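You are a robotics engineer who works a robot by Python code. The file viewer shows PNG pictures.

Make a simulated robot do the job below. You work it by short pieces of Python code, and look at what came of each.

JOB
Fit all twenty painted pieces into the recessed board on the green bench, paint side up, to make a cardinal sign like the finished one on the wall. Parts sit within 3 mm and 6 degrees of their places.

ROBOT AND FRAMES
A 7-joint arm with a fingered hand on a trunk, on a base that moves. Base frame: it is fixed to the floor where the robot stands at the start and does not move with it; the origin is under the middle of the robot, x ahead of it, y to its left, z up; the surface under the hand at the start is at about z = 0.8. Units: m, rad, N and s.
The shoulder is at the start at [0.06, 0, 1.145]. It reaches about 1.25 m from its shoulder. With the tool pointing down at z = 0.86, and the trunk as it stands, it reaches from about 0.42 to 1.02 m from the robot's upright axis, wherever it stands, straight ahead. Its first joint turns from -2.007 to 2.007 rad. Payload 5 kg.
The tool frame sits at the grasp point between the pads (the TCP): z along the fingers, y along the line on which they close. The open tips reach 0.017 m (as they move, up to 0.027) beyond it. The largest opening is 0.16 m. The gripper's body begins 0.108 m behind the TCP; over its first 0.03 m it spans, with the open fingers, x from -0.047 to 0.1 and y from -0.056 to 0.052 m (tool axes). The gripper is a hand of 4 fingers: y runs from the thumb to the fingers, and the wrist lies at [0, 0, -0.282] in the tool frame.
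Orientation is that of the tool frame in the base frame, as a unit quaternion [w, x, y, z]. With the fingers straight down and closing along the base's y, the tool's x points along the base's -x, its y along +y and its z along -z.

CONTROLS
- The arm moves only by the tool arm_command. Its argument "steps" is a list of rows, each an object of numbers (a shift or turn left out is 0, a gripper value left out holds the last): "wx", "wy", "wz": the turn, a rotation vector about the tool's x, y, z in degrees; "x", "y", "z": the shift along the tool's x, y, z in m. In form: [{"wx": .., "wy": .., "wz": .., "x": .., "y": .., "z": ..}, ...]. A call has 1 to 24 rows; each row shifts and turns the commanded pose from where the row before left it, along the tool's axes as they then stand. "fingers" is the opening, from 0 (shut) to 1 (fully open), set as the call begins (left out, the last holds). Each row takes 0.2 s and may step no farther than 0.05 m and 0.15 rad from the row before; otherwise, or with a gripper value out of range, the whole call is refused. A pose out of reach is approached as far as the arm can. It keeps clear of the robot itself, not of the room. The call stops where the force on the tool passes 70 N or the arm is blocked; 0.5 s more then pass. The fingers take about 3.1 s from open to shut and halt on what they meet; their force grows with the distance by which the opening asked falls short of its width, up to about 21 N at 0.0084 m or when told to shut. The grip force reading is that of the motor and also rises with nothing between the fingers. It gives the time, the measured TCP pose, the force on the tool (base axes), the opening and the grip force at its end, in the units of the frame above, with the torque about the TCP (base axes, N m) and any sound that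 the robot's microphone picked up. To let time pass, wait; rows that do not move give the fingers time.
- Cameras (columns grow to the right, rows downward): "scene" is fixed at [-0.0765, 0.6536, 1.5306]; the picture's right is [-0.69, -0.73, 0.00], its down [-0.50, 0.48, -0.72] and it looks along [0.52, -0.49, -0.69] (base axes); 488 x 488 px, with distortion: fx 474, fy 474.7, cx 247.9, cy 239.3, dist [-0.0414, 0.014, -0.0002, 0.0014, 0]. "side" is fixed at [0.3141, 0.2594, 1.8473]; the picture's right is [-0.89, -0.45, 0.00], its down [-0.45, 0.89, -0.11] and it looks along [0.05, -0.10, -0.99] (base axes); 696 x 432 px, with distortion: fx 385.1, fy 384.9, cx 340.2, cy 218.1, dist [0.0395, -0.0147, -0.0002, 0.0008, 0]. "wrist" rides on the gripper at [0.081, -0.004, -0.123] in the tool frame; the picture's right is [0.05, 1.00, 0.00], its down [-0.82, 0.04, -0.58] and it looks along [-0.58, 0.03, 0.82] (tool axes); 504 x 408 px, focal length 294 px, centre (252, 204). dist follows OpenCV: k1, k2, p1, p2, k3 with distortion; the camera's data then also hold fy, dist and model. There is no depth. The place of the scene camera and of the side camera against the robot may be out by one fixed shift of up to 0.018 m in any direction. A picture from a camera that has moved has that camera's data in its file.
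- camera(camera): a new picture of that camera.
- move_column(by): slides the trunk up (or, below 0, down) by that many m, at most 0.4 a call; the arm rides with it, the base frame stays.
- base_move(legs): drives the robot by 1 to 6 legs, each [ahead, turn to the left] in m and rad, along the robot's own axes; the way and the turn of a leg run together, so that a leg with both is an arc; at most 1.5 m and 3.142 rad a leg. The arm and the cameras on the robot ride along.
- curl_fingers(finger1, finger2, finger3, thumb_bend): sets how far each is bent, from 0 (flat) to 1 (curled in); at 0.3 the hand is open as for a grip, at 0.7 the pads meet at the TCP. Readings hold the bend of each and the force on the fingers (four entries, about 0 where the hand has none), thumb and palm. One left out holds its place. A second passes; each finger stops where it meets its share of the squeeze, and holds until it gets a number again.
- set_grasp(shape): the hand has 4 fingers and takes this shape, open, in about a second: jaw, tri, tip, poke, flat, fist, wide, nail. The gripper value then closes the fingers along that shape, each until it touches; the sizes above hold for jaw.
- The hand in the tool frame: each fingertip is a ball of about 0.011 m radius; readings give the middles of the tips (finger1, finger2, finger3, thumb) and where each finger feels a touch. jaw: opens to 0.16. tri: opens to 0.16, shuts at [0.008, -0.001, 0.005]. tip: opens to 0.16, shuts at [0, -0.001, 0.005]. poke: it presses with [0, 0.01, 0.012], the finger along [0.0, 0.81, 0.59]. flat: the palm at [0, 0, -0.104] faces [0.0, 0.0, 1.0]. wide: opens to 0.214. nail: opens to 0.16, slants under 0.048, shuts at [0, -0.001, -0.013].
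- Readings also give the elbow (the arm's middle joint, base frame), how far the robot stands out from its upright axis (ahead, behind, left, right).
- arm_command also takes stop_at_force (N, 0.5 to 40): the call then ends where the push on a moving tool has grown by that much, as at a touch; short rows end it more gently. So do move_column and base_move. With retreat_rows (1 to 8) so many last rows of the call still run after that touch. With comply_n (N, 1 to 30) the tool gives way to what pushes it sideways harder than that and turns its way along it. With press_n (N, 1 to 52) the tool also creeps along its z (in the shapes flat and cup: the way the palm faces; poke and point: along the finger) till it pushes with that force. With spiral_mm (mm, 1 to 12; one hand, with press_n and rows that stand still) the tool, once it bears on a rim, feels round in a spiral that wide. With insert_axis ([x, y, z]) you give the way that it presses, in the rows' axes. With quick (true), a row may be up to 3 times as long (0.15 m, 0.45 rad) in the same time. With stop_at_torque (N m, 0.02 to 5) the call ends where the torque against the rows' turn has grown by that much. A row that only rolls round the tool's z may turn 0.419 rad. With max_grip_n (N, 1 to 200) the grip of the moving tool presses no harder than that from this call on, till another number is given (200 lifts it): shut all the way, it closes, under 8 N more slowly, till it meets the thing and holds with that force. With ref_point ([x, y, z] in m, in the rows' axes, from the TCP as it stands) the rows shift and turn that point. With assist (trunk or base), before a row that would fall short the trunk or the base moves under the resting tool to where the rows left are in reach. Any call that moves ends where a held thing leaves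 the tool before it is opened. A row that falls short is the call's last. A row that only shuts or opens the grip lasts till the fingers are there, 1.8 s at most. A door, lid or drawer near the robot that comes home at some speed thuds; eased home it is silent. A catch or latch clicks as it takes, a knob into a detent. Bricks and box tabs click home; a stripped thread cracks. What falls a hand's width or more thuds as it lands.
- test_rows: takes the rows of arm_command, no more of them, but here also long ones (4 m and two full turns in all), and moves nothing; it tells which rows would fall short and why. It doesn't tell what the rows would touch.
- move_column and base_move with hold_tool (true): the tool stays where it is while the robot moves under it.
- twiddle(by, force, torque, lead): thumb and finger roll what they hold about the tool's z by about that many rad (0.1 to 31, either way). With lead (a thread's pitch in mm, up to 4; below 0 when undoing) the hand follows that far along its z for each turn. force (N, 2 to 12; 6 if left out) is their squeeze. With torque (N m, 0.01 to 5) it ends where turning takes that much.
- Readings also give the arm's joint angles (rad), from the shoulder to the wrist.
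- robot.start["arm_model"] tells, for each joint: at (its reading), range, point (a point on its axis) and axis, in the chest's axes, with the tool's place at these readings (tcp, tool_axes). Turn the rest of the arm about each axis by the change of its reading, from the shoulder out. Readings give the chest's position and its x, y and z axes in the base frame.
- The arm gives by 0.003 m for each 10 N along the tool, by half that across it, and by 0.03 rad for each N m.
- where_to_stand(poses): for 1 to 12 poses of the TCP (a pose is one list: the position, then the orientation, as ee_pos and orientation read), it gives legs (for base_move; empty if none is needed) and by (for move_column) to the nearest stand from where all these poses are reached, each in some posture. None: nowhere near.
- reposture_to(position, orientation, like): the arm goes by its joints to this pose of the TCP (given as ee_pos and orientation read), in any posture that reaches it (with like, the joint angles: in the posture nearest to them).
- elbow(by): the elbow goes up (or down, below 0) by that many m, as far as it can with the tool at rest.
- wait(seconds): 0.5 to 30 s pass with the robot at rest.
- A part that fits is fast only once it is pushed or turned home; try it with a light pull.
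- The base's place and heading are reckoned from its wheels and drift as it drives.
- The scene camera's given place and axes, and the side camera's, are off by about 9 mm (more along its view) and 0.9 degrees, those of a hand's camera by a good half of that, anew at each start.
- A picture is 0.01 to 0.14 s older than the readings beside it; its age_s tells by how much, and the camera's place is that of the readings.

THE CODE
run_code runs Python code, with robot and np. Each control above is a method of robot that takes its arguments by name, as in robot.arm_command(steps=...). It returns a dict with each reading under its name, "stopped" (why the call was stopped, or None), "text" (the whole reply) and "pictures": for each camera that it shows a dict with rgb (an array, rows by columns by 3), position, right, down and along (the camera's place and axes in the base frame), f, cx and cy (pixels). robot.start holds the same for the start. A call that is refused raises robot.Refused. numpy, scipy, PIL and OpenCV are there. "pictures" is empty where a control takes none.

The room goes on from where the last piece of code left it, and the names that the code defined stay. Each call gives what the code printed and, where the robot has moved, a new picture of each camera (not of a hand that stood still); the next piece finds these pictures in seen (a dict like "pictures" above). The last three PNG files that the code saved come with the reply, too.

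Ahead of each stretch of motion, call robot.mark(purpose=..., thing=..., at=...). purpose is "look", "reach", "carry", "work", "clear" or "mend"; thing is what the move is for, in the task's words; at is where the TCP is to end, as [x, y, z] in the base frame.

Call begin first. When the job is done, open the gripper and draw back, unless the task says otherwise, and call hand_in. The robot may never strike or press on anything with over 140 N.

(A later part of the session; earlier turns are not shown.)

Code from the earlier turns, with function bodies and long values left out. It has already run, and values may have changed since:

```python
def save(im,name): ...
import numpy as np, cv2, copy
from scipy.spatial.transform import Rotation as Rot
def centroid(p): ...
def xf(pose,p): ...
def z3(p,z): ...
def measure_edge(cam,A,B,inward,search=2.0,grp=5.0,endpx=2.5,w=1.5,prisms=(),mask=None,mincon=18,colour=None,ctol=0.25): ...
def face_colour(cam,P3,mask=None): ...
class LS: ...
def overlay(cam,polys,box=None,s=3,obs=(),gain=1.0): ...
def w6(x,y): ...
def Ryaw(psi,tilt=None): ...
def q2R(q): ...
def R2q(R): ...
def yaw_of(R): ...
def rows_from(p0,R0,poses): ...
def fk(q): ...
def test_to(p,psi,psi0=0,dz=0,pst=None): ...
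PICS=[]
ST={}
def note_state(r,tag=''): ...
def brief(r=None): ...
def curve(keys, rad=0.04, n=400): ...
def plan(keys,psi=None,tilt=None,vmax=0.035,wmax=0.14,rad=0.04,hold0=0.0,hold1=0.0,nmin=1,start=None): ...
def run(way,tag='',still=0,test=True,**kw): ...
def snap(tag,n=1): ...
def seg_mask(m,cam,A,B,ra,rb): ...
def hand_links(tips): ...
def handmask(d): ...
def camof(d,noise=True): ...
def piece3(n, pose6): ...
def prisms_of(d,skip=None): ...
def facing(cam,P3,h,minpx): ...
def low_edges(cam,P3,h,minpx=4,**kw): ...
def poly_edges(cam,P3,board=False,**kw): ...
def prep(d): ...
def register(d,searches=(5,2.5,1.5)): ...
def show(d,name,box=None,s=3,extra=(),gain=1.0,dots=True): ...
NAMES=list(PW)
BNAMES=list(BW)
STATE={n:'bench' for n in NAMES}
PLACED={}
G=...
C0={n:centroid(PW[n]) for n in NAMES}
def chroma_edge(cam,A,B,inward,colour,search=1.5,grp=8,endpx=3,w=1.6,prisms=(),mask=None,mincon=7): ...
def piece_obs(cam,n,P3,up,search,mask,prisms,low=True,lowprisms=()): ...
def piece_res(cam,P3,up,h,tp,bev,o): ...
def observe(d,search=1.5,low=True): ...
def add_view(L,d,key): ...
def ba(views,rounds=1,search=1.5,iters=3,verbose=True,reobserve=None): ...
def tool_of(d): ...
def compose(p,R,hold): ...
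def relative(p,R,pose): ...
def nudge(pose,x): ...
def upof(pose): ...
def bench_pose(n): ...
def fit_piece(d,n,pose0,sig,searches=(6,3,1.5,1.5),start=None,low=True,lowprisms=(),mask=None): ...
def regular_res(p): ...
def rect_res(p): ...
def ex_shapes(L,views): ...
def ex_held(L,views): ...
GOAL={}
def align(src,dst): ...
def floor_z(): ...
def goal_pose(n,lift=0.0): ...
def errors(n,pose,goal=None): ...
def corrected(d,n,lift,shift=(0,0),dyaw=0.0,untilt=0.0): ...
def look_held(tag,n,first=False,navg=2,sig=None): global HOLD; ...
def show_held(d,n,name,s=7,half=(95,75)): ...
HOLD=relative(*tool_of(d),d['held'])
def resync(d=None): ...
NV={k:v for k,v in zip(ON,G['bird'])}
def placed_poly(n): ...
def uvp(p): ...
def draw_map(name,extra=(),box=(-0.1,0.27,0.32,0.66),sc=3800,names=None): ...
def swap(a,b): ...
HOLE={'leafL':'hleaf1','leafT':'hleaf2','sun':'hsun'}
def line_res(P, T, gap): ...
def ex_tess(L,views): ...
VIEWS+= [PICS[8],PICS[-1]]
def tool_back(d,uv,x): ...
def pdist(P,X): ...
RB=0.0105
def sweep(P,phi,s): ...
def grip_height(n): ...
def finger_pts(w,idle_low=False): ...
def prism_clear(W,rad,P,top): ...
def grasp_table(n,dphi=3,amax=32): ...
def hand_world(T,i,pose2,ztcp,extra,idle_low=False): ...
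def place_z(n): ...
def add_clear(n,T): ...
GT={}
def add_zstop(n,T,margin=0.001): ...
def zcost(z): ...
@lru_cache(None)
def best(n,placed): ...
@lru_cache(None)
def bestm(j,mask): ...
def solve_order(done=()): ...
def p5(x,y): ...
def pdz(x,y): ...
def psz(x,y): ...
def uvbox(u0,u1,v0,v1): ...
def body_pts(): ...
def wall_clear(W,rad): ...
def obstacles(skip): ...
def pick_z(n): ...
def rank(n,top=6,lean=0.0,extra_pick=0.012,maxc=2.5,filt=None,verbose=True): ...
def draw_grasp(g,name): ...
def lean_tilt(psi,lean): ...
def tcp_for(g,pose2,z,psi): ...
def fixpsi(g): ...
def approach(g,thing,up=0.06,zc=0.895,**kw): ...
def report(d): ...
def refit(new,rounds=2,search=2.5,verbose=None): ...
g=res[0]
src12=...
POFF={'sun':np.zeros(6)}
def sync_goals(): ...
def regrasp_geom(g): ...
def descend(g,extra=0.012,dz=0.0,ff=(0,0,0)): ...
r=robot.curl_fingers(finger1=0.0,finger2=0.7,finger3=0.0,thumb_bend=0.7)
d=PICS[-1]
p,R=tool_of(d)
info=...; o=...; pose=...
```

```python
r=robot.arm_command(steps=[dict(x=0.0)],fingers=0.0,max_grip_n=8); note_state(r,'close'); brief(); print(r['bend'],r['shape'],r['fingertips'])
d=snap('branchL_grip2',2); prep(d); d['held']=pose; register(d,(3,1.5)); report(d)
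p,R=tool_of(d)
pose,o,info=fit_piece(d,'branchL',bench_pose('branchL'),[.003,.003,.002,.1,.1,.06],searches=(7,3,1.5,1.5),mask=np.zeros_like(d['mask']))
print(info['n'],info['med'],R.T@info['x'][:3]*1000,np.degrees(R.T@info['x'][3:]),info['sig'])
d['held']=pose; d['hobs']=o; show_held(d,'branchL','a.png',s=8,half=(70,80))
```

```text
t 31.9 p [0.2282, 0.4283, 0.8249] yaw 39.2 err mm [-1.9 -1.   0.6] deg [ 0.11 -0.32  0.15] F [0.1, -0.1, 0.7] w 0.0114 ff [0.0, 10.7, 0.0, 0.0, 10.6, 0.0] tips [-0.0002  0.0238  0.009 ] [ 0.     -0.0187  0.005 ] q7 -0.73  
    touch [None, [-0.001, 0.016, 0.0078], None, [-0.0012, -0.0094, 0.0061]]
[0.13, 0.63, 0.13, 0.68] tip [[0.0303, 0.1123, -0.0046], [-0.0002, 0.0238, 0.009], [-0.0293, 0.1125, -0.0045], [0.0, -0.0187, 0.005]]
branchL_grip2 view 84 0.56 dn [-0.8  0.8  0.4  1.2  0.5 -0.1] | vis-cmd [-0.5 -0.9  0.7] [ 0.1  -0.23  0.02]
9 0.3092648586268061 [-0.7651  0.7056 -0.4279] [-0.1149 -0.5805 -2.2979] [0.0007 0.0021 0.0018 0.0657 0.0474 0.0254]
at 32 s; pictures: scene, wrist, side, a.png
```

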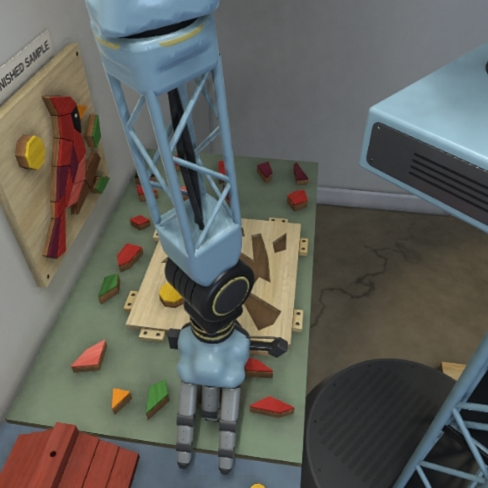

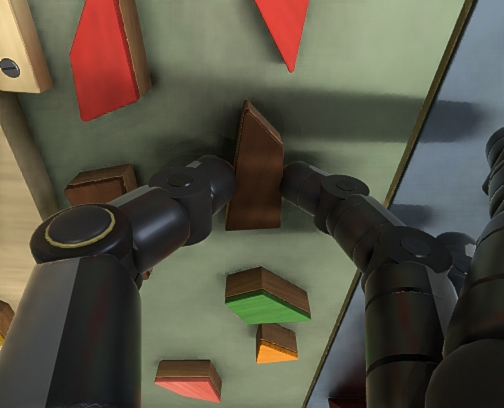

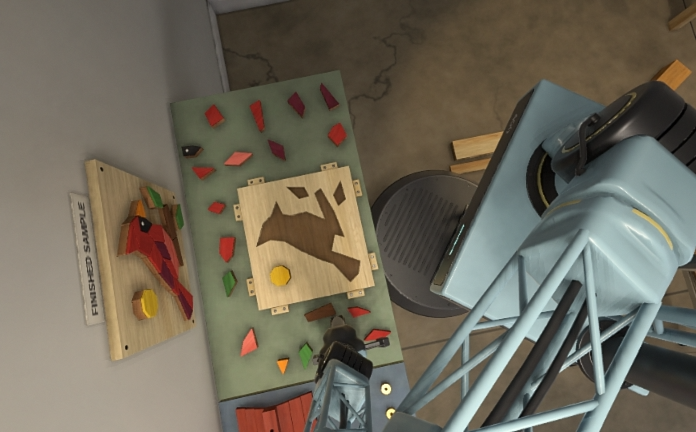

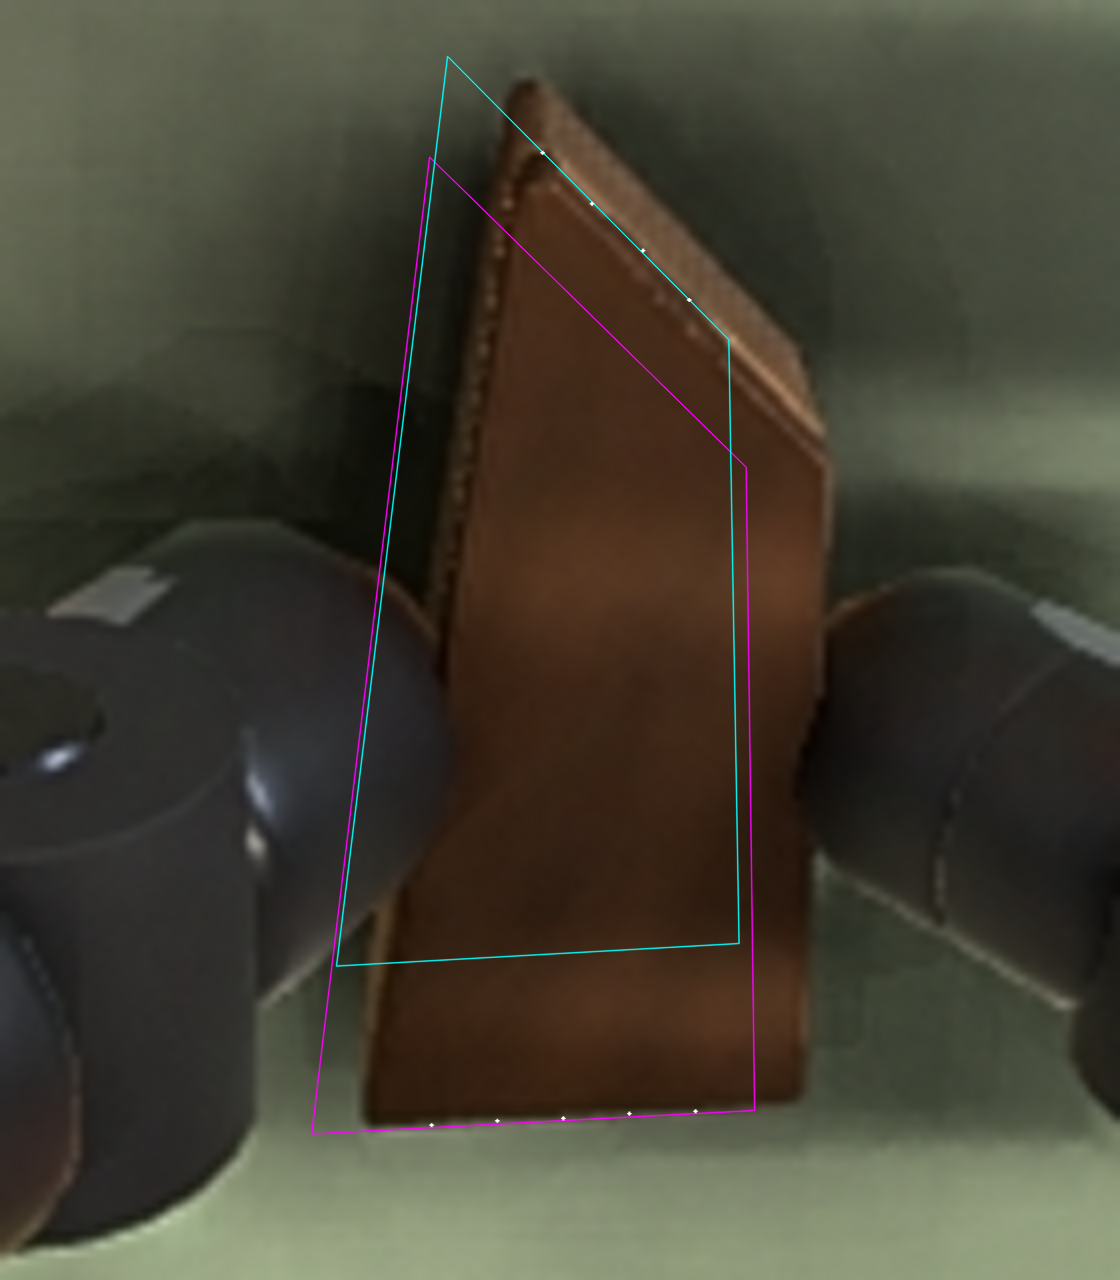

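```python
src13=r'''
def piece_obs(cam,n,P3,up,search,mask,prisms,low=True,lowprisms=(),lowok=None):
    col=face_colour(cam,P3,mask)
    if col is None: return np.zeros((0,8))
    h=G['h'+n+'_'][0]; tp=G['tp'][0]; res=[]; N=len(P3)
    for i in range(N):
        A,B=P3[i],P3[(i+1)%N]; e=(B-A)/np.linalg.norm(B-A); out=np.cross(e,up); M=(A+B)/2
        if min((A-cam.pos)@cam.R[:,2],(B-cam.pos)@cam.R[:,2])<0.03: continue
        a,b=cam.proj(A),cam.proj(B); t=(b-a)/np.linalg.norm(b-a); v=cam.proj(M-up*h)-cam.proj(M); px=abs(t[0]*v[1]-t[1]*v[0])*np.sign((cam.pos-M)@out)
        add=lambda lst,lev:res.extend((i,t,uv[0],uv[1],nn[0],nn[1],con,lev) for t,uv,nn,con in lst)
        ep=max(3,0.0018*np.linalg.norm(b-a)/np.linalg.norm(B-A))
        if px<0.6: add(measure_edge(cam,A,B,-out,search=search,grp=8,endpx=ep,mask=mask,colour=col,ctol=0.28,mincon=12,prisms=prisms),0)
        else:
            if not n.startswith('branch') and px>2.0: add(chroma_edge(cam,A-up*tp,B-up*tp,up,col,search=search,endpx=ep,mask=mask,prisms=prisms),1)
            if low and (px>max(4,search+2) or (n.startswith('branch') and px>0.6)): add(measure_edge(cam,A-up*h,B-up*h,up,search=search,grp=8,endpx=ep,mask=mask,mincon=12,prisms=list(prisms)+list(lowprisms)),2)
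    return np.array(res).reshape(-1,8)
def tipmask(d,n,pose):
    """hand pixels, but the part of the piece's top edge that stands in front of the tips stays open"""
    cam=camof(d); p,R=tool_of(d); m=np.zeros(cam.img.shape[:2],np.uint8)
    for A,B,ra,rb in hand_links(d['tips'])[:6]: seg_mask(m,cam,p+R@A,p+R@B,ra-.001,rb)
    return m>0
def fit_held(d,n,pose0,sig,multi=False,low=True):
    p,R=tool_of(d); mask=tipmask(d,n,pose0)
    if not multi: return fit_piece(d,n,pose0,sig,searches=(3,2,1.5,1.5),mask=mask,low=low)
    out=[]
    for dx,dy,a in [(0,0,0),(0,.0025,0),(0,-.0025,0),(.0025,0,0),(-.0025,0,0),(0,.005,0),(0,-.005,0),(0,0,.07),(0,0,-.07)]:
        ps,o,info=fit_piece(d,n,pose0,sig,searches=(5,3,2,1.5),start=np.r_[R@[dx,dy,0],0,0,a],mask=mask,low=low)
        if info['n']: out.append((float(np.sum(1/(1+(info['r']/1.5)**2)))-0.3*float(((info['x']/np.array(sig))**2).sum()),ps,o,info))
    return max(out,key=lambda a:a[0])[1:]
def after_grip(n):
    global HOLD
    STATE[n]='hand'; d=snap(n+'_grip',2); prep(d); d['held']=bench_pose(n); register(d,(3,1.5)); report(d); p,R=tool_of(d)
    pose,o,info=fit_held(d,n,bench_pose(n),[.003,.003,.0006,.04,.04,.08],multi=True)
    d['held']=pose; d['hobs']=o; HOLD=relative(p,R,pose)
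    print('   gripped: n',info['n'],'med %.2f'%info['med'],'shift (tool)',np.round(R.T@info['x'][:3]*1000,1),'turn (tool)',np.round(np.degrees(R.T@info['x'][3:]),1),'sig',np.round(info['sig'][:3]*1000,1),np.round(np.degrees(info['sig'][3:]),1))
    return d
def look_held(tag,n,first=False,navg=2,sig=None,low=True):
    global HOLD
    d=snap(tag,navg); prep(d); d['held']=compose(*tool_of(d),HOLD); register(d,(5,2.5,1.5))
    p,R=tool_of(d); pose0=compose(p,R,HOLD)
    sig=sig if sig is not None else ([.0015,.0015,.0007,.02,.02,.04] if first else [.0004,.0004,.0002,.004,.004,.01])
    pose,o,info=fit_held(d,n,pose0,sig,multi=first,low=low)
    d['held']=pose; d['hobs']=o; HOLD=relative(p,R,pose); e,yw,tl,hz=errors(n,pose); report(d)
    print('   piece n',info['n'],'med %.2f'%info['med'],'moved (tool)',np.round(R.T@info['x'][:3]*1000,1),np.round(np.degrees(R.T@info['x'][3:]),1),'sig',np.round(info['sig'][:3]*1000,1),np.round(np.degrees(info['sig'][3:]),1))
    print('   OFF mm',np.round(e,2),'yaw %.2f'%yw,'tilt',np.round(tl,1),'height %.1f'%hz,'| view sig',np.round(d['sig'][:3]*1000,2))
    return d
def tool_goal(n,lift,psi_near,shift=(0,0),level=1.0):
    """tool pose that puts the held piece at its place, lift above the floor"""
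    gp=goal_pose(n,lift); gp[:2]+=shift
    Rt=Rot.from_rotvec(gp[3:]).as_matrix()@Rot.from_rotvec(HOLD[3:]).as_matrix().T; p=gp[:3]-Rt@HOLD[:3]
    psi=psi_near+((yaw_of(Rt)-psi_near+180)%360-180); tilt=np.degrees(Rot.from_matrix(Rt@Ryaw(psi).T).as_rotvec())
    psi+=tilt[2]; tilt=np.degrees(Rot.from_matrix(Rt@Ryaw(psi).T).as_rotvec())
    return p,psi,tilt
def carry(g,thing,lift=0.02,zc=0.89,shift=(0,0),via=None,**kw):
    n=g['n']; p,psi,tilt=tool_goal(n,lift,g['psi1'],shift); cp=ST['cp']
    robot.mark(purpose='carry',thing=thing,at=[float(v) for v in p-[0,0,lift]])
    back=-ST['cR'][:,2]; k0=cp+back*(zc-cp[2])/back[2]
    way=plan([k0]+(via or [])+[[p[0],p[1],max(zc,p[2]+0.02)],p+[0,0,0.004]],psi=psi,tilt=tilt,vmax=0.035,hold0=0.03,hold1=0.015,rad=0.025)
    way=[(cp+back*0.004,ST['psi'],ST['tilt'])]+way+[(p+[0,0,0.001],psi,tilt),(p,psi,tilt)]
    r=run(way,n+' carry',still=1,**kw); brief(); print('   bend',r['bend'])
    return look_held(n+'_hover',n,first=True)
'''
open('lib13.py','w').write(src13); exec(src13)
PICS.pop(); d=after_grip('branchL'); show_held(d,'branchL','b.png',s=8,half=(70,80))
print(tool_goal('branchL',0.02,g['psi1']))
```

```text
branchL_grip view 83 0.56 dn [-0.8  0.9  0.4  1.3  0.4 -0.2] | vis-cmd [-0.5 -0.9  0.7] [ 0.09 -0.23  0.02]
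   gripped: n 22 med 0.40 shift (tool) [-0.4  4.8 -0.4] turn (tool) [ 2.1 -0.4 -1. ] sig [0.2 0.3 0.5] [1.  1.  0.3]
(array([0.3745, 0.1745, 0.8538]), np.float64(-35.074190588175924), array([ 1.7224, -0.9958,  0.    ]))
at 32 s; pictures: b.png
```

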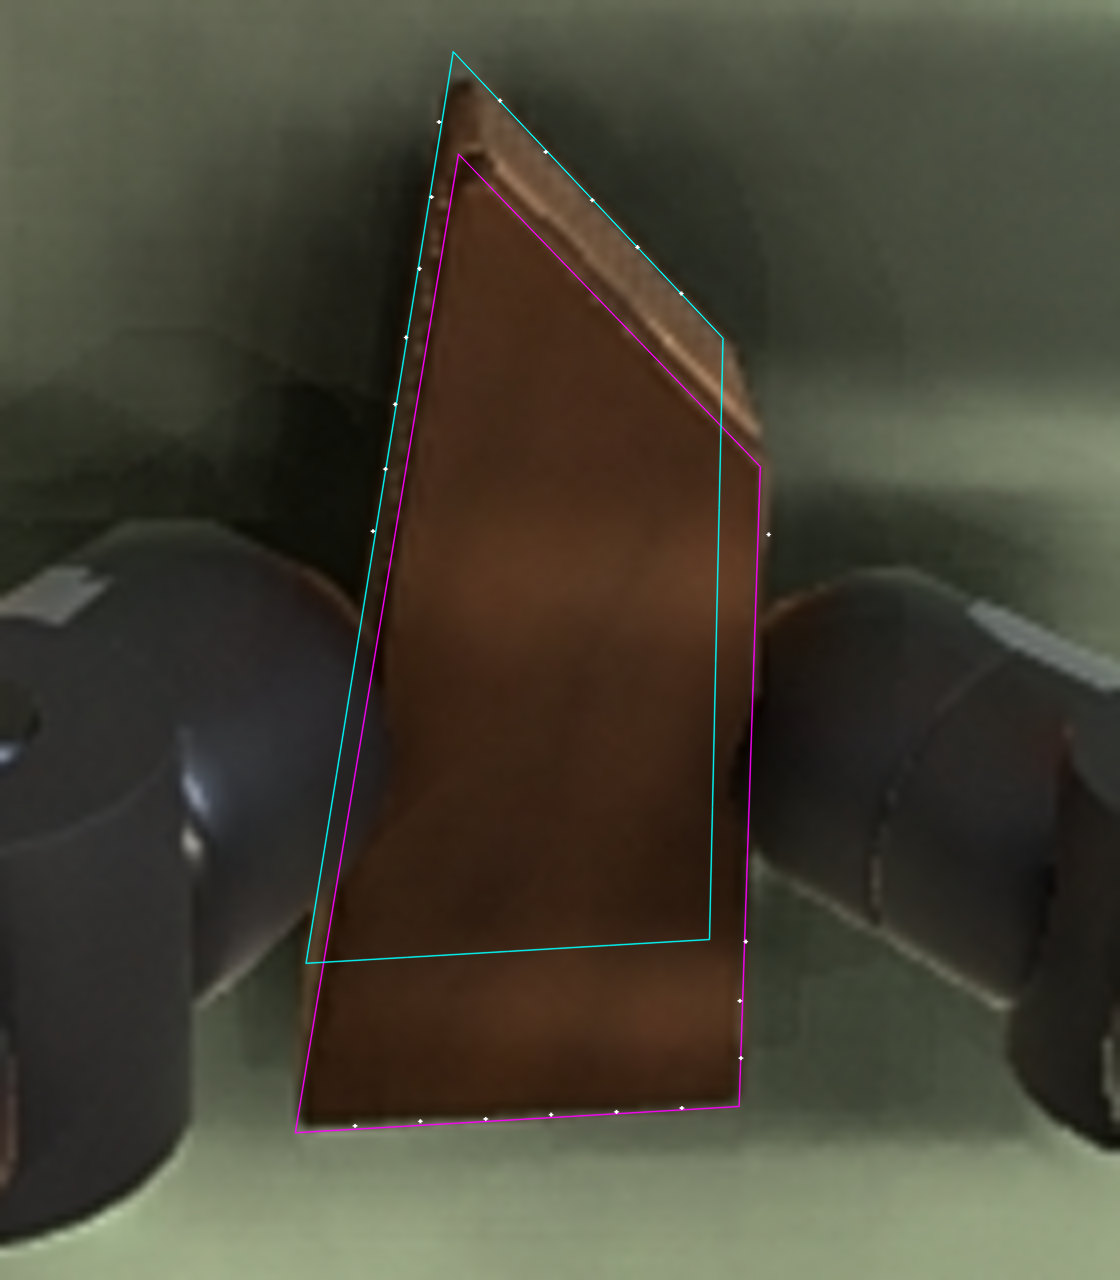

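```python
p,psi,tilt=tool_goal('branchL',0.02,g['psi1']); cp=ST['cp'].copy()
robot.mark(purpose='carry',thing='left brown branch piece',at=[float(p[0]),float(p[1]),float(p[2]-0.02)])
way=[(cp+[0,0,0.004],ST['psi'],ST['tilt'])]+plan([[cp[0],cp[1],0.895],[0.295,0.29,0.905]],psi=-5,tilt=tilt/2,hold0=0.03,rad=0.03)
r=run(way,'carry1'); brief(); print(r['bend'])
dm=look_held('branchL_mid','branchL',first=True)
way=plan([[p[0],p[1],0.893],p+[0,0,0.004]],psi=psi,tilt=tilt,hold1=0.015,rad=0.025)+[(p+[0,0,0.001],psi,tilt),(p,psi,tilt)]
r=run(way,'carry2',still=1); brief()
d=look_held('branchL_hover','branchL',first=True)
L=refit([PICS[-5],dm,d],rounds=3,search=3)
show(dm,'a.png'); show_held(d,'branchL','b.png',s=6,half=(110,90)); print([x['tag'] for x in VIEWS])
```

```text
t 34.2 p [0.293, 0.2912, 0.9055] yaw -4.9 err mm [-2.   1.2  0.5] deg [ 0.14 -0.12  0.07] F [0.0, -0.8, 0.0] w 0.0111 ff [0.0, 10.8, 0.0, 0.0, 10.6, 0.1] tips [0.0007 0.0234 0.0096] [ 0.     -0.0187  0.005 ] q7 -0.475  
    touch [None, [-0.0014, 0.0163, 0.0081], None, [-0.0008, -0.0098, 0.0056]]
[0.25, 0.63, 0.27, 0.68]
branchL_mid view 132 0.62 dn [-2.5 -0.1  0.2 -0.1  0.5 -0.2] | vis-cmd [-1.9 -0.2  1.1] [ 0.12 -0.12  0.19]
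   piece n 18 med 0.30 moved (tool) [-0.1 -0.1  0.2] [-0.2  0.  -0.6] sig [0.3 0.2 0.4] [0.6 1.  0.3]
   OFF mm [-84.05 114.7 ] yaw 30.80 tilt [-0.9 -0.4] height 72.0 | view sig [0.12 0.11 0.06]
t 36.2 p [0.3734, 0.1739, 0.853] yaw -34.8 err mm [-1.1 -0.6 -0.8] deg [ 0.1  -0.07  0.27] F [-0.1, 0.9, 0.5] w 0.0111 ff [0.1, 10.8, 0.0, 0.0, 10.7, 0.0] tips [0.0007 0.0234 0.0096] [ 0.     -0.0187  0.005 ] q7 -0.391  
    touch [None, [-0.0011, 0.0149, 0.008], None, [-0.0014, -0.0092, 0.0061]]
branchL_hover view 108 0.61 dn [ 0.7  1.1  0.5  2.7  0.4 -0.5] | vis-cmd [-1.2  0.1  0.4] [0.32 0.03 0.09]
   piece n 19 med 0.29 moved (tool) [ 1.2 -0.  -1.5] [ 2.1 -0.9  0.3] sig [0.2 0.1 0.4] [0.7 0.7 0.2]
   OFF mm [-2.34 -0.01] yaw 0.29 tilt [-1.7  0.4] height 21.8 | view sig [0.14 0.08 0.03]
he [ 0.0011  0.004   0.0036  0.0032  0.0034 -0.0014] [0.0005 0.0005 0.0004 0.0008 0.001  0.0011]
zt [0.8009] zb [0.8174] dep [0.0075] tp [0.0045] bias [0.0712]
branchL_low [-0.2  0.7  0.3  2.1 -0.7  0.9] 147 0.4
branchL_mid [-2.  -0.3  0.2 -0.7  0.  -0. ] 165 0.43
branchL_hover [ 0.8  0.3  0.4  0.4  0.8 -0.7] 131 0.23
gaps [0.0006] [0.0001] worst shape [(0.5, 'wingD'), (0.6, 'bird'), (0.8, 'branchL'), (0.8, 'branchR')]
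['start2', 'sun_pre', 'sun_touch', 'sun_grip', 'sun_mid', 'sun_hover2', 'sun_near', 'sun_done', 'branchL_pre', 'branchL_low', 'branchL_mid', 'branchL_hover']
at 36 s; pictures: scene, wrist, side, a.png, b.png
```

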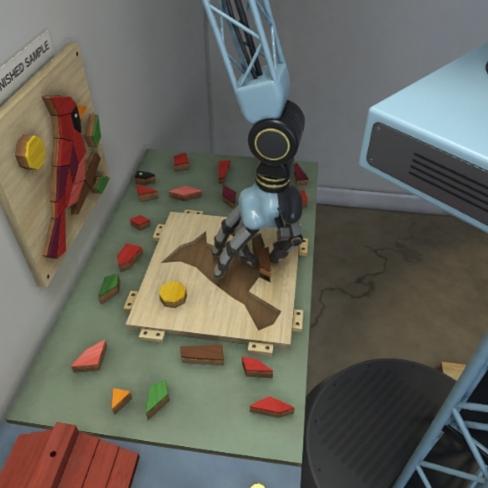

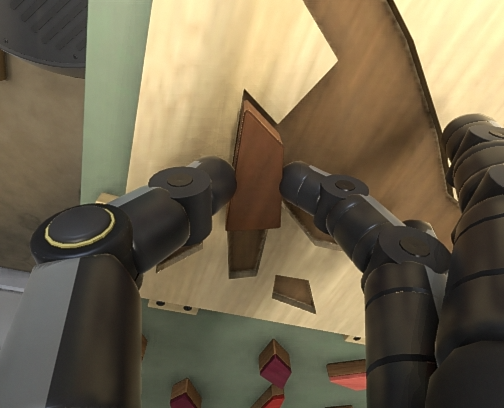

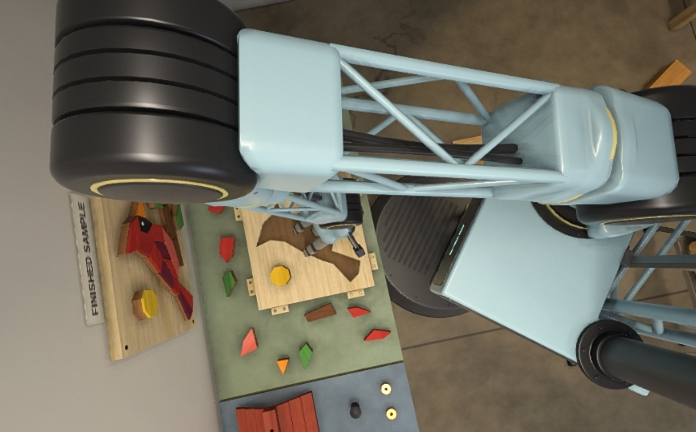

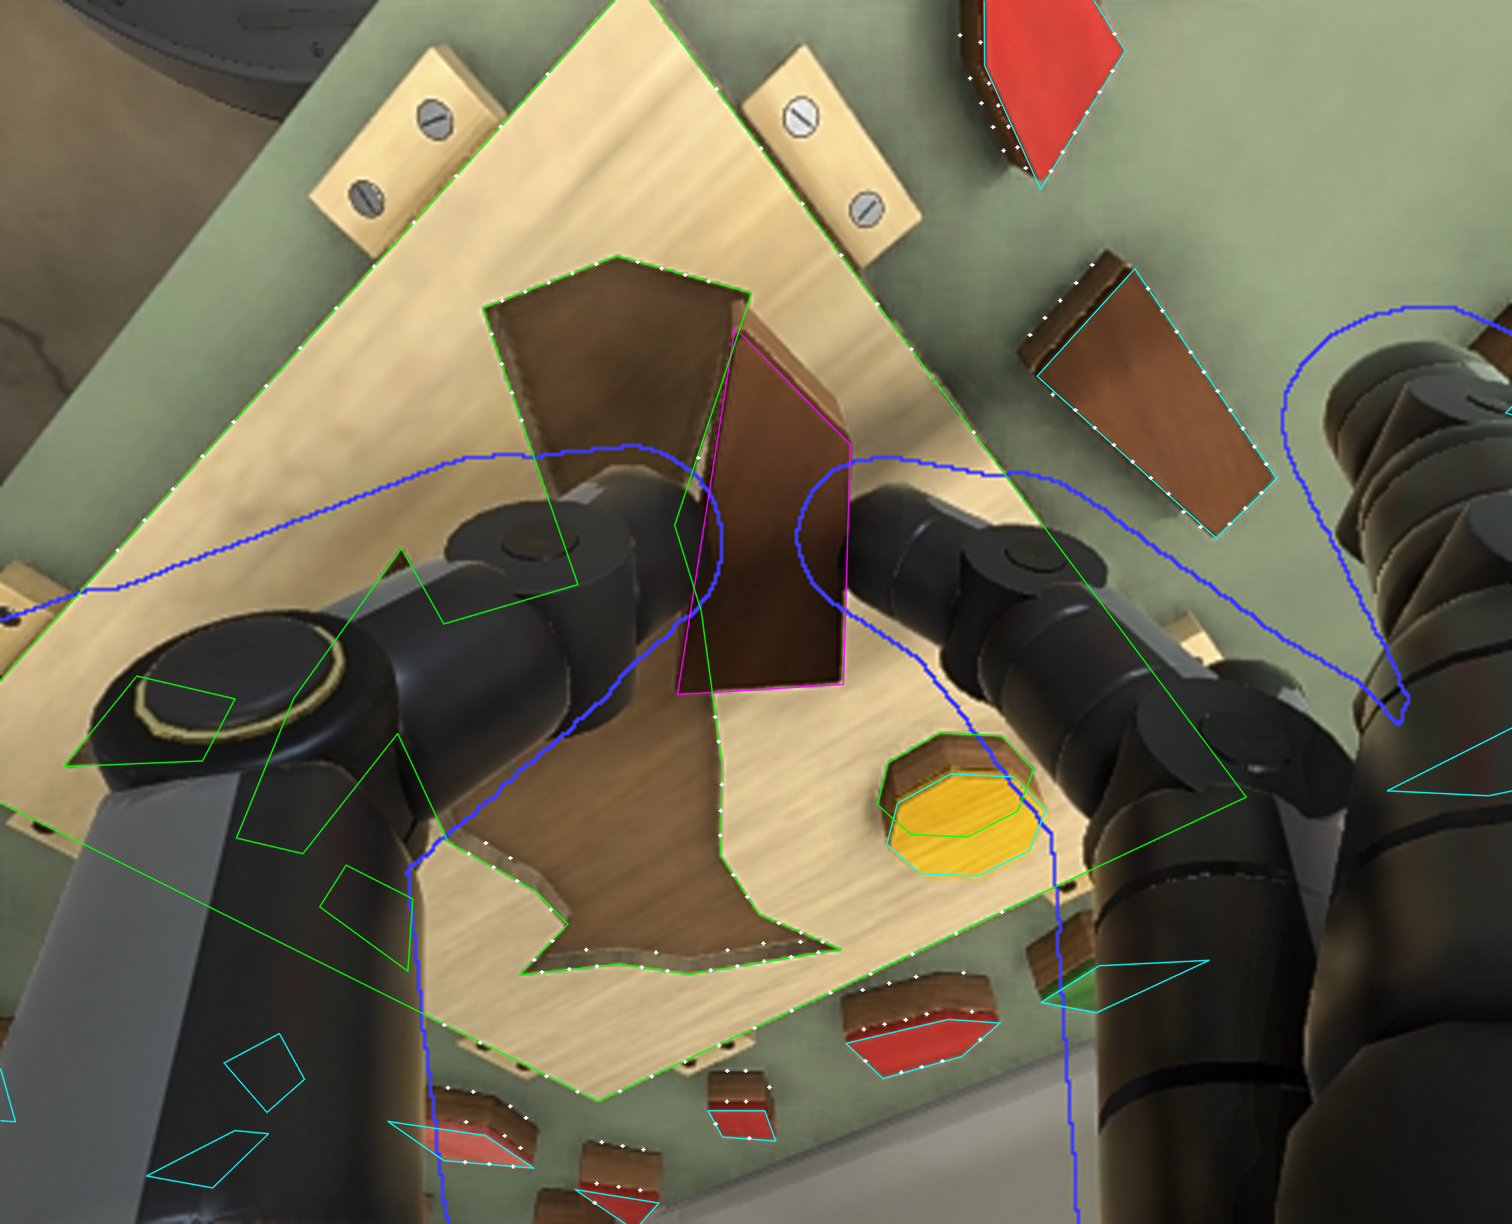

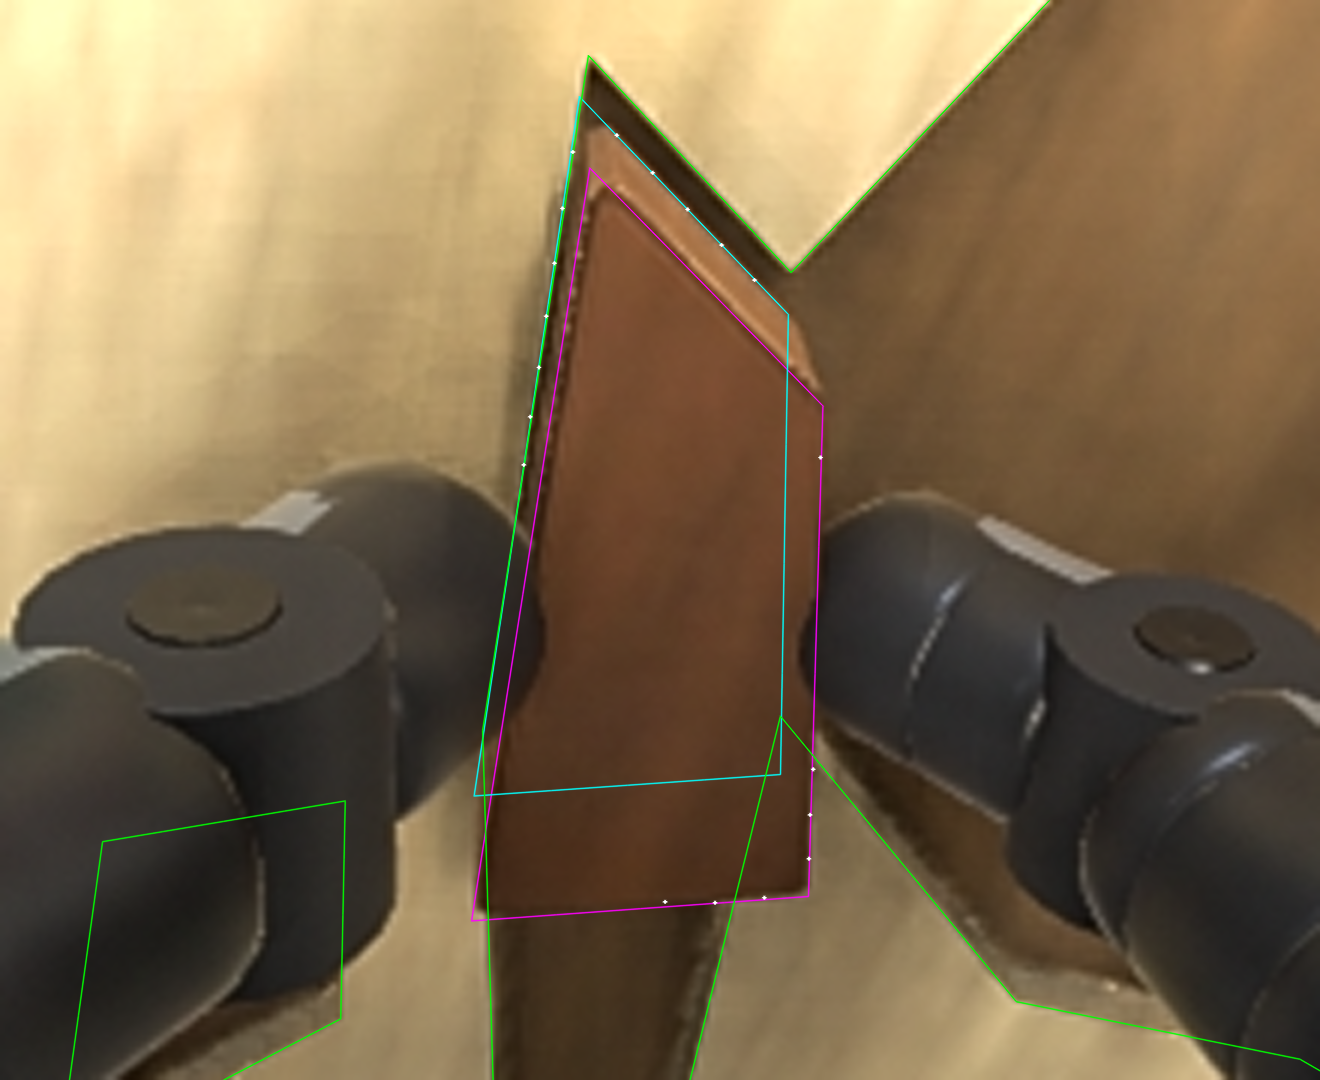

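```python
src14=r'''
def clutter(d,n,rad=3):
    cam=camof(d); m=np.zeros(cam.img.shape[:2],np.uint8); polys=[z3(G[k],G['zb'][0]) for k in BNAMES]
    for P,z0,z1 in prisms_of(d,n): polys+=[z3(P,z1),z3(P,max(z0,floor_z()) if z0>0.805 else z0)]
    for P3 in polys:
        for i in range(len(P3)):
            A,B=P3[i],P3[(i+1)%len(P3)]; X=A+np.linspace(0,1,8)[:,None]*(B-A); X=X[(X-cam.pos)@cam.R[:,2]>0.03]
            if len(X)>1: cv2.polylines(m,[np.round(np.clip(cam.proj(X),-3000,3000)).astype(np.int32)],False,1,2*rad-1)
    return m>0
def held_obs(d,n,hold,search):
    p,R=tool_of(d); pose=compose(p,R,hold); cam=camof(d)
    if 'tmask' not in d: d['tmask']=tipmask(d,n,pose); d['clut']=clutter(d,n)
    pr=prisms_of(d,n); P3=piece3(n,pose); inrec=pose[2]-G['h'+n+'_'][0]<G['zb'][0]+0.0005 and pose[2]-G['h'+n+'_'][0]>0.806
    o=piece_obs(cam,n,P3,upof(pose),search,d['tmask'],pr,low=(search<4 and not inrec))
    if len(o):
        ii=np.round(o[:,2:4]).astype(int); o=o[(o[:,7]==1)|~d['clut'][ii[:,1],ii[:,0]]]
    return o
def fit_hold(ds,n,hold0,sig,start=None,searches=(2.5,1.5,1.5)):
    x=np.zeros(6) if start is None else start; h=G['h'+n+'_'][0]; TT=[(tool_of(d),camof(d)) for d in ds]
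    for s in searches:
        L=LS(); L.p['x']=x; L.prior('x',np.zeros(6),sig); fs=[]; os_=[]
        for d,((p,R),cam) in zip(ds,TT):
            o=held_obs(d,n,nudge(hold0,x),s); os_.append(o)
            def f(x,p=p,R=R,cam=cam,o=o):
                if not len(o): return np.zeros(0)
                ps=compose(p,R,nudge(hold0,x)); return piece_res(cam,piece3(n,ps),upof(ps),h,G['tp'][0],G['bev'][0],o)
            fs.append(f); L.add(['x'],f)
        L.solve(8,c=max(1.5,s*1.2) if s>2 else 1.5); x=L.p['x']
    rs=[f(x) for f in fs]; r=np.concatenate(rs)
    return nudge(hold0,x),os_,dict(x=x,n=[len(a) for a in rs],med=[round(float(np.median(np.abs(a))),2) if len(a) else None for a in rs],sig=L.sig('x'),score=float(np.sum(1/(1+(r/1.5)**2)))-0.3*float(((x/np.array(sig))**2).sum()))
HSIG=[.003,.003,.0005,.04,.025,.08]
HS={}
def update_hold(n,multi=False):
    global HOLD
    ds=HS['views']; h0=HS['h0']
    if multi:
        c=[fit_hold(ds[-1:],n,h0,HSIG,np.array([dx,dy,0,0,0,a]),(5,3,2,1.5)) for dx,dy,a in [(0,0,0),(0,.0025,0),(0,-.0025,0),(.0025,0,0),(-.0025,0,0),(0,.005,0),(0,-.005,0),(0,0,.07),(0,0,-.07)]]
        HS['x']=max(c,key=lambda a:a[2]['score'])[2]['x']
    HOLD,os_,info=fit_hold(ds,n,h0,HSIG,HS['x']); HS['x']=info['x']
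    for d,o in zip(ds,os_): d['held']=compose(*tool_of(d),HOLD); d['hobs']=o
    print('   hold: n',info['n'],'med',info['med'],'shift',np.round(info['x'][:3]*1000,1),'turn',np.round(np.degrees(info['x'][3:]),1),'sig',np.round(info['sig'][:3]*1000,1),np.round(np.degrees(info['sig'][3:]),1))
def slip(d1,d2,n):
    """picture shift of the held piece's outline between two pictures, from the last picture alone"""
    hold,os_,info=fit_hold([d2],n,HOLD,[.001,.001,.0002,.004,.01,.02],None,(4,2,1.5))
    print('   last picture alone: n',info['n'],'med',info['med'],'shift',np.round(info['x'][:3]*1000,2),'turn',np.round(np.degrees(info['x'][3:]),1))
def state_of(d,n):
    e,yw,tl,hz=errors(n,d['held']); print('   OFF mm',np.round(e,2),'yaw %.2f'%yw,'tilt',np.round(tl,1),'height %.1f'%hz,'| view sig',np.round(d['sig'][:3]*1000,2))
def after_grip(n):
    STATE[n]='hand'; d=snap(n+'_grip',3); prep(d); d['held']=bench_pose(n); register(d,(3,1.5)); report(d)
    HS.update(views=[d],h0=relative(*tool_of(d),bench_pose(n))); update_hold(n,True); return d
def look_held(tag,n,use=True,navg=2):
    d=snap(tag,navg); prep(d); d['held']=compose(*tool_of(d),HOLD); register(d,(5,2.5,1.5)); d['held']=compose(*tool_of(d),HOLD); report(d)
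    slip(None,d,n)
    if use: HS['views'].append(d); update_hold(n)
    else: d['hobs']=held_obs(d,n,HOLD,1.5)
    state_of(d,n); return d
'''
open('lib14.py','w').write(src14); exec(src14)
s13=open('lib13.py').read().replace("return look_held(n+'_hover',n,first=True)","return look_held(n+'_hover',n)"); open('lib13.py','w').write(s13); exec(s13); exec(src14)
dgr,dm,dh=PICS[-3:]
for x in (dm,dh): x['hobs']=None
L=refit([dm,dh],rounds=1)
register(dgr,(3,1.5)); HS.update(views=[dgr],h0=relative(*tool_of(dgr),bench_pose('branchL'))); update_hold('branchL',True)
HS['views']=[dgr,dm,dh]; update_hold('branchL'); state_of(dh,'branchL')
show_held(dm,'branchL','a.png',s=8,half=(70,85)); show_held(dh,'branchL','b.png',s=8,half=(70,85))
```

```text
he [ 0.0011  0.004   0.0036  0.0032  0.0034 -0.0014] [0.0005 0.0005 0.0004 0.0008 0.001  0.0011]
zt [0.8009] zb [0.8174] dep [0.0075] tp [0.0045] bias [0.0715]
branchL_mid [-2.  -0.3  0.2 -0.7  0.  -0. ] 165 0.43
branchL_hover [ 0.8  0.3  0.4  0.4  0.8 -0.7] 131 0.23
gaps [0.0006] [0.0001] worst shape [(0.5, 'wingD'), (0.6, 'bird'), (0.8, 'branchL'), (0.8, 'branchR')]
   hold: n [24] med [0.29] shift [-0.5  5.3 -0.5] turn [ 3.2 -0.7 -0.3] sig [0.2 0.1 0.4] [0.4 0.9 0.2]
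   hold: n [23, 12, 10] med [0.45, 0.49, 0.23] shift [-0.6  5.2 -0.3] turn [ 3.  -0.6 -0.5] sig [0.2 0.1 0.4] [0.3 0.8 0.1]
   OFF mm [-0.77 -0.1 ] yaw -0.14 tilt [-0.5  0.2] height 20.3 | view sig [0.14 0.08 0.03]
at 36 s; pictures: a.png, b.png
```

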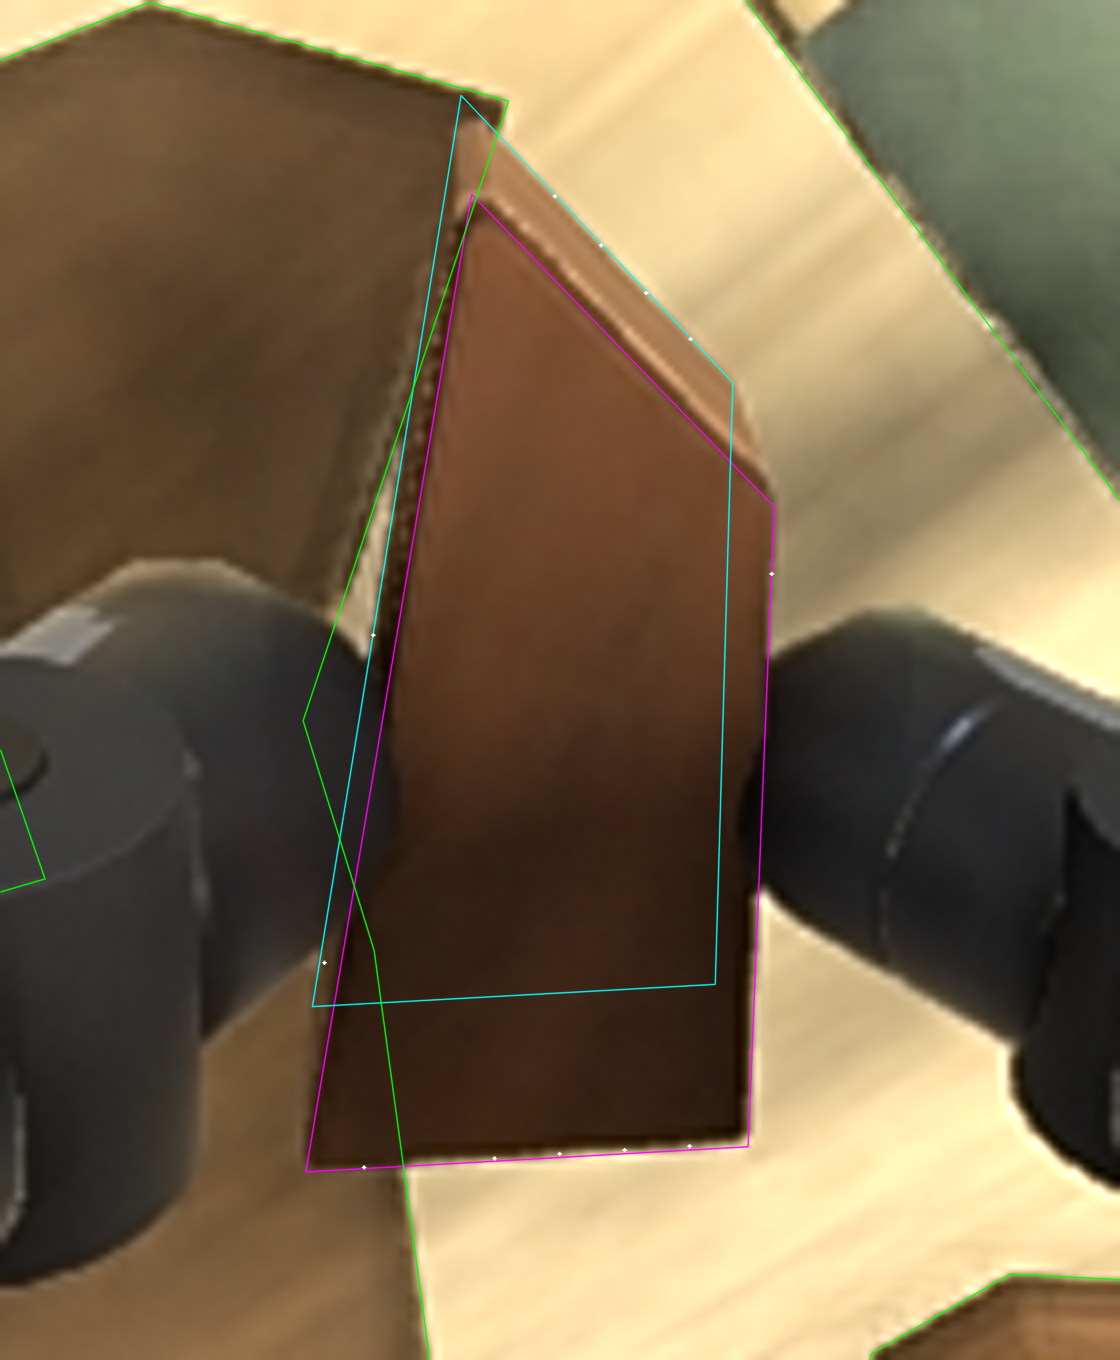

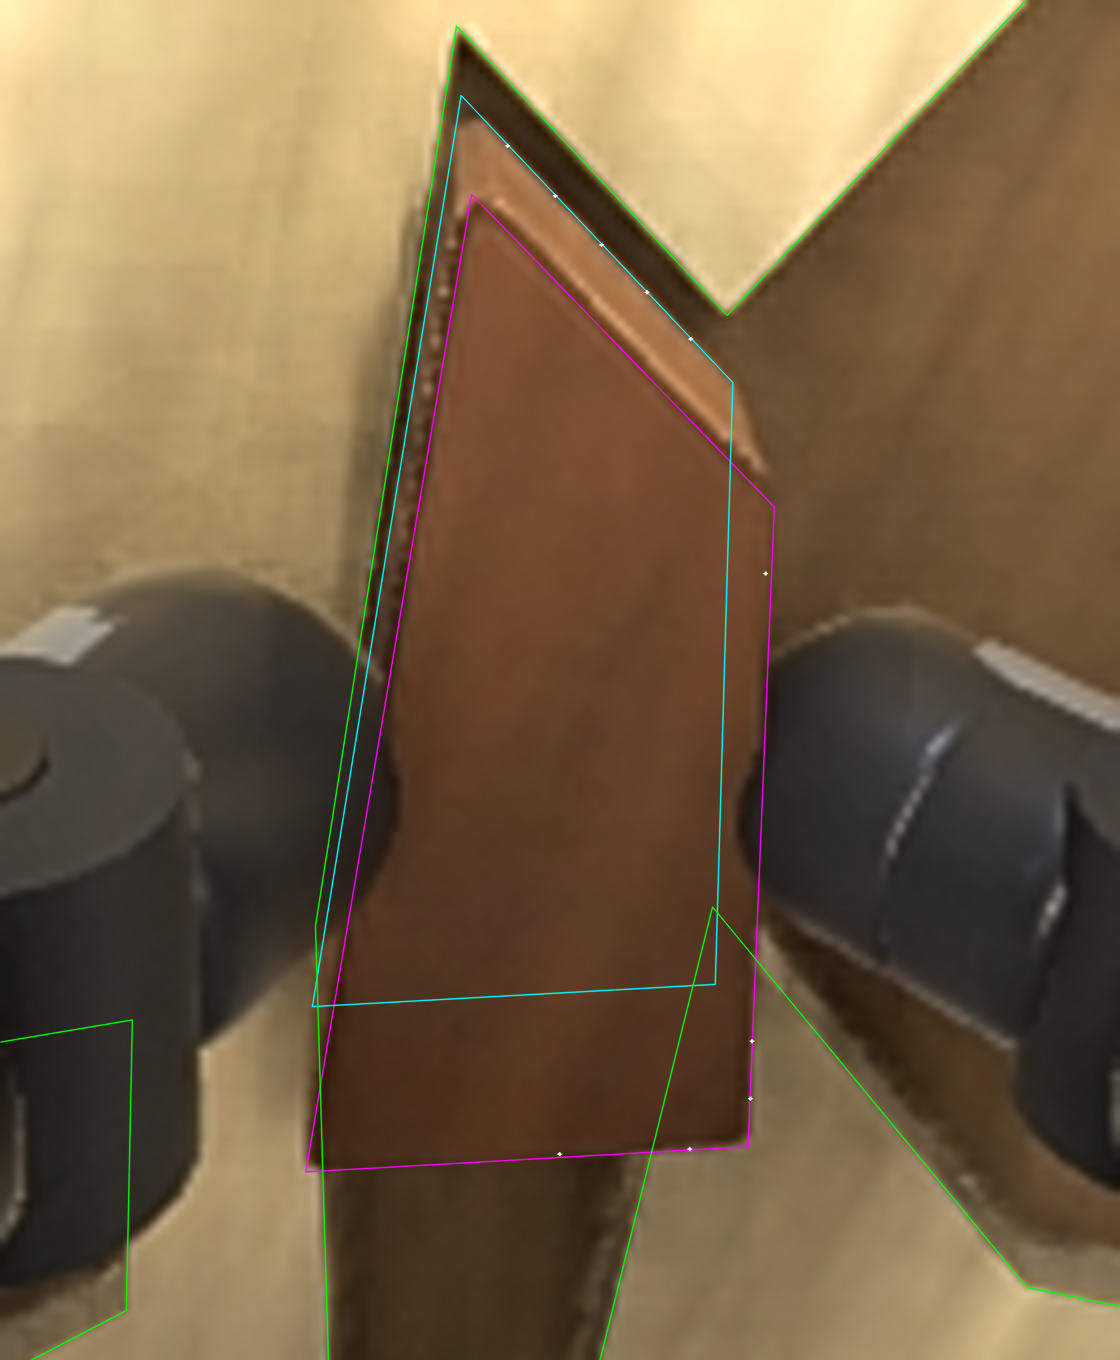

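```python
src15=r'''
def poly_gap(P,Q):
    return min(pdist(Q,P)[0].min(),pdist(P,Q)[0].min())
def rim_gap(n,P):
    B=G[HOLE.get(n,'bird')]
    A=B; E=np.roll(B,-1,0)-B; D=P[:,None,:]-A; t=np.clip((D*E).sum(-1)/(E*E).sum(-1),0,1); dd=np.linalg.norm(D-t[...,None]*E,axis=-1).min(1)
    ins=np.array([cv2.pointPolygonTest((B*1000).astype(np.float32),(float(x*1000),float(y*1000)),False)>0 for x,y in P])
    return min(np.where(ins,dd,-dd).min(),pdist(P,B)[0].min())
def gaps(n,shift=(0,0),dyaw=0.0,P=None):
    if P is None: gq=GOAL[n]+np.r_[shift,np.radians(dyaw)]; P=xf(gq,G[n]-C0[n])
    out={'rim':rim_gap(n,P)}
    for m in PLACED:
        if m!=n and STATE[m]=='placed':
            v=poly_gap(P,piece3(m,PLACED[m])[:,:2])
            if v<0.004: out[m]=v
    return out
def entry(n,lim=0.0009,userim=True,k=0.35):
    best=None
    for dx in np.arange(-lim,lim+1e-9,0.0001):
        for dy in np.arange(-lim,lim+1e-9,0.0001):
            gp=gaps(n,(dx,dy)); v=np.array([x for m,x in gp.items() if userim or m!='rim']+[0.002])
            sc=-0.0002*np.log(np.exp(-v/0.0002).sum())-k*np.hypot(dx,dy)
            if best is None or sc>best[0]: best=(sc,np.array([dx,dy]),gp)
    print('   entry shift',np.round(best[1]*1000,1),{m:round(float(v*1000),2) for m,v in best[2].items()},'at goal',{m:round(float(v*1000),2) for m,v in gaps(n).items()})
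    return best[1]
def bottom_gaps(d,n):
    P=(piece3(n,d['held'])-upof(d['held'])*G['h'+n+'_'][0])[:,:2]; Pt=piece3(n,d['held'])[:,:2]
    print('   gaps of the bottom',{m:round(float(v*1000),2) for m,v in gaps(n,P=P).items()})
def tips_over(d):
    p,R=tool_of(d); t=d['tips']; out=[]
    for i,low in ((1,0.0118),(3,0.0137)):
        X=p+R@t[i]; out.append(round(float((X[2]-low-G['zb'][0])*1000),1))
    return out
def go_near(d,n,lift,shift=(0,0),untilt=1.0,dyaw=0.0,tag='_near',**kw):
    cp,psi,tilt=corrected(d,n,lift,shift,dyaw,untilt); c0=ST['cp']; dz=c0[2]-cp[2]
    hs=[0.0025,0.0007,0]; way=[]
    if dz>0.008:
        m=int(np.ceil((dz-0.0025)/0.006)); hs=list(np.linspace(dz,0.0025,m+1)[1:])+[0.0007,0]
    hs=[h for h in hs if h<dz or h==0]
    for j,h in enumerate(hs):
        f=min(1,(j+1)/max(1,min(2,len(hs)-1))); way.append((np.r_[c0[:2]+f*(cp[:2]-c0[:2]),cp[2]+h],ST['psi']+f*(psi-ST['psi']),ST['tilt']+f*(tilt-ST['tilt'])))
    r=run(way,n+tag,still=1,**kw); brief()
    d=look_held(n+tag,n); bottom_gaps(d,n); print('   tips over the board (finger, thumb)',tips_over(d)); return d
'''
open('lib15.py','w').write(src15); exec(src15)
n='branchL'; sh=entry(n)
d=go_near(PICS[-1],n,0.0095,sh); show_held(d,n,'a.png',s=8,half=(70,85))
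```

```text
entry shift [0.2 0. ] {'rim': 0.79} at goal {'rim': 0.66}
t 37.3 p [0.3747, 0.1739, 0.8428] yaw -34.8 err mm [-0.7 -0.5 -0.1] deg [-0.03 -0.12  0.13] F [-0.6, 0.1, -0.2] w 0.0111 ff [0.0, 10.8, 0.1, 0.0, 10.7, 0.1] tips [0.0007 0.0234 0.0096] [ 0.     -0.0187  0.005 ] q7 -0.393  
    touch [None, [-0.0002, 0.0163, 0.0081], None, [-0.001, -0.0083, 0.0062]]
branchL_near view 109 0.31 dn [-0.4 -0.1 -0.7 -0.3  1.1  0.2] | vis-cmd [-1.1  0.1  0. ] [ 0.06 -0.22 -0.01]
   last picture alone: n [10] med [0.41] shift [ 0.12 -0.09 -0.04] turn [-0.1 -0.2 -0.3]
   hold: n [22, 11, 10, 10] med [0.51, 0.45, 0.17, 0.34] shift [-0.5  5.1 -0.2] turn [ 2.5 -1.2 -0.7] sig [0.2 0.1 0.3] [0.3 0.8 0.1]
   OFF mm [ 0.68 -0.36] yaw 0.09 tilt [-0.2 -0.8] height 9.2 | view sig [0.09 0.06 0.02]
   gaps of the bottom {'rim': 0.58}
   tips over the board (finger, thumb) [5.2, 5.9]
at 37 s; pictures: scene, wrist, side, a.png
```

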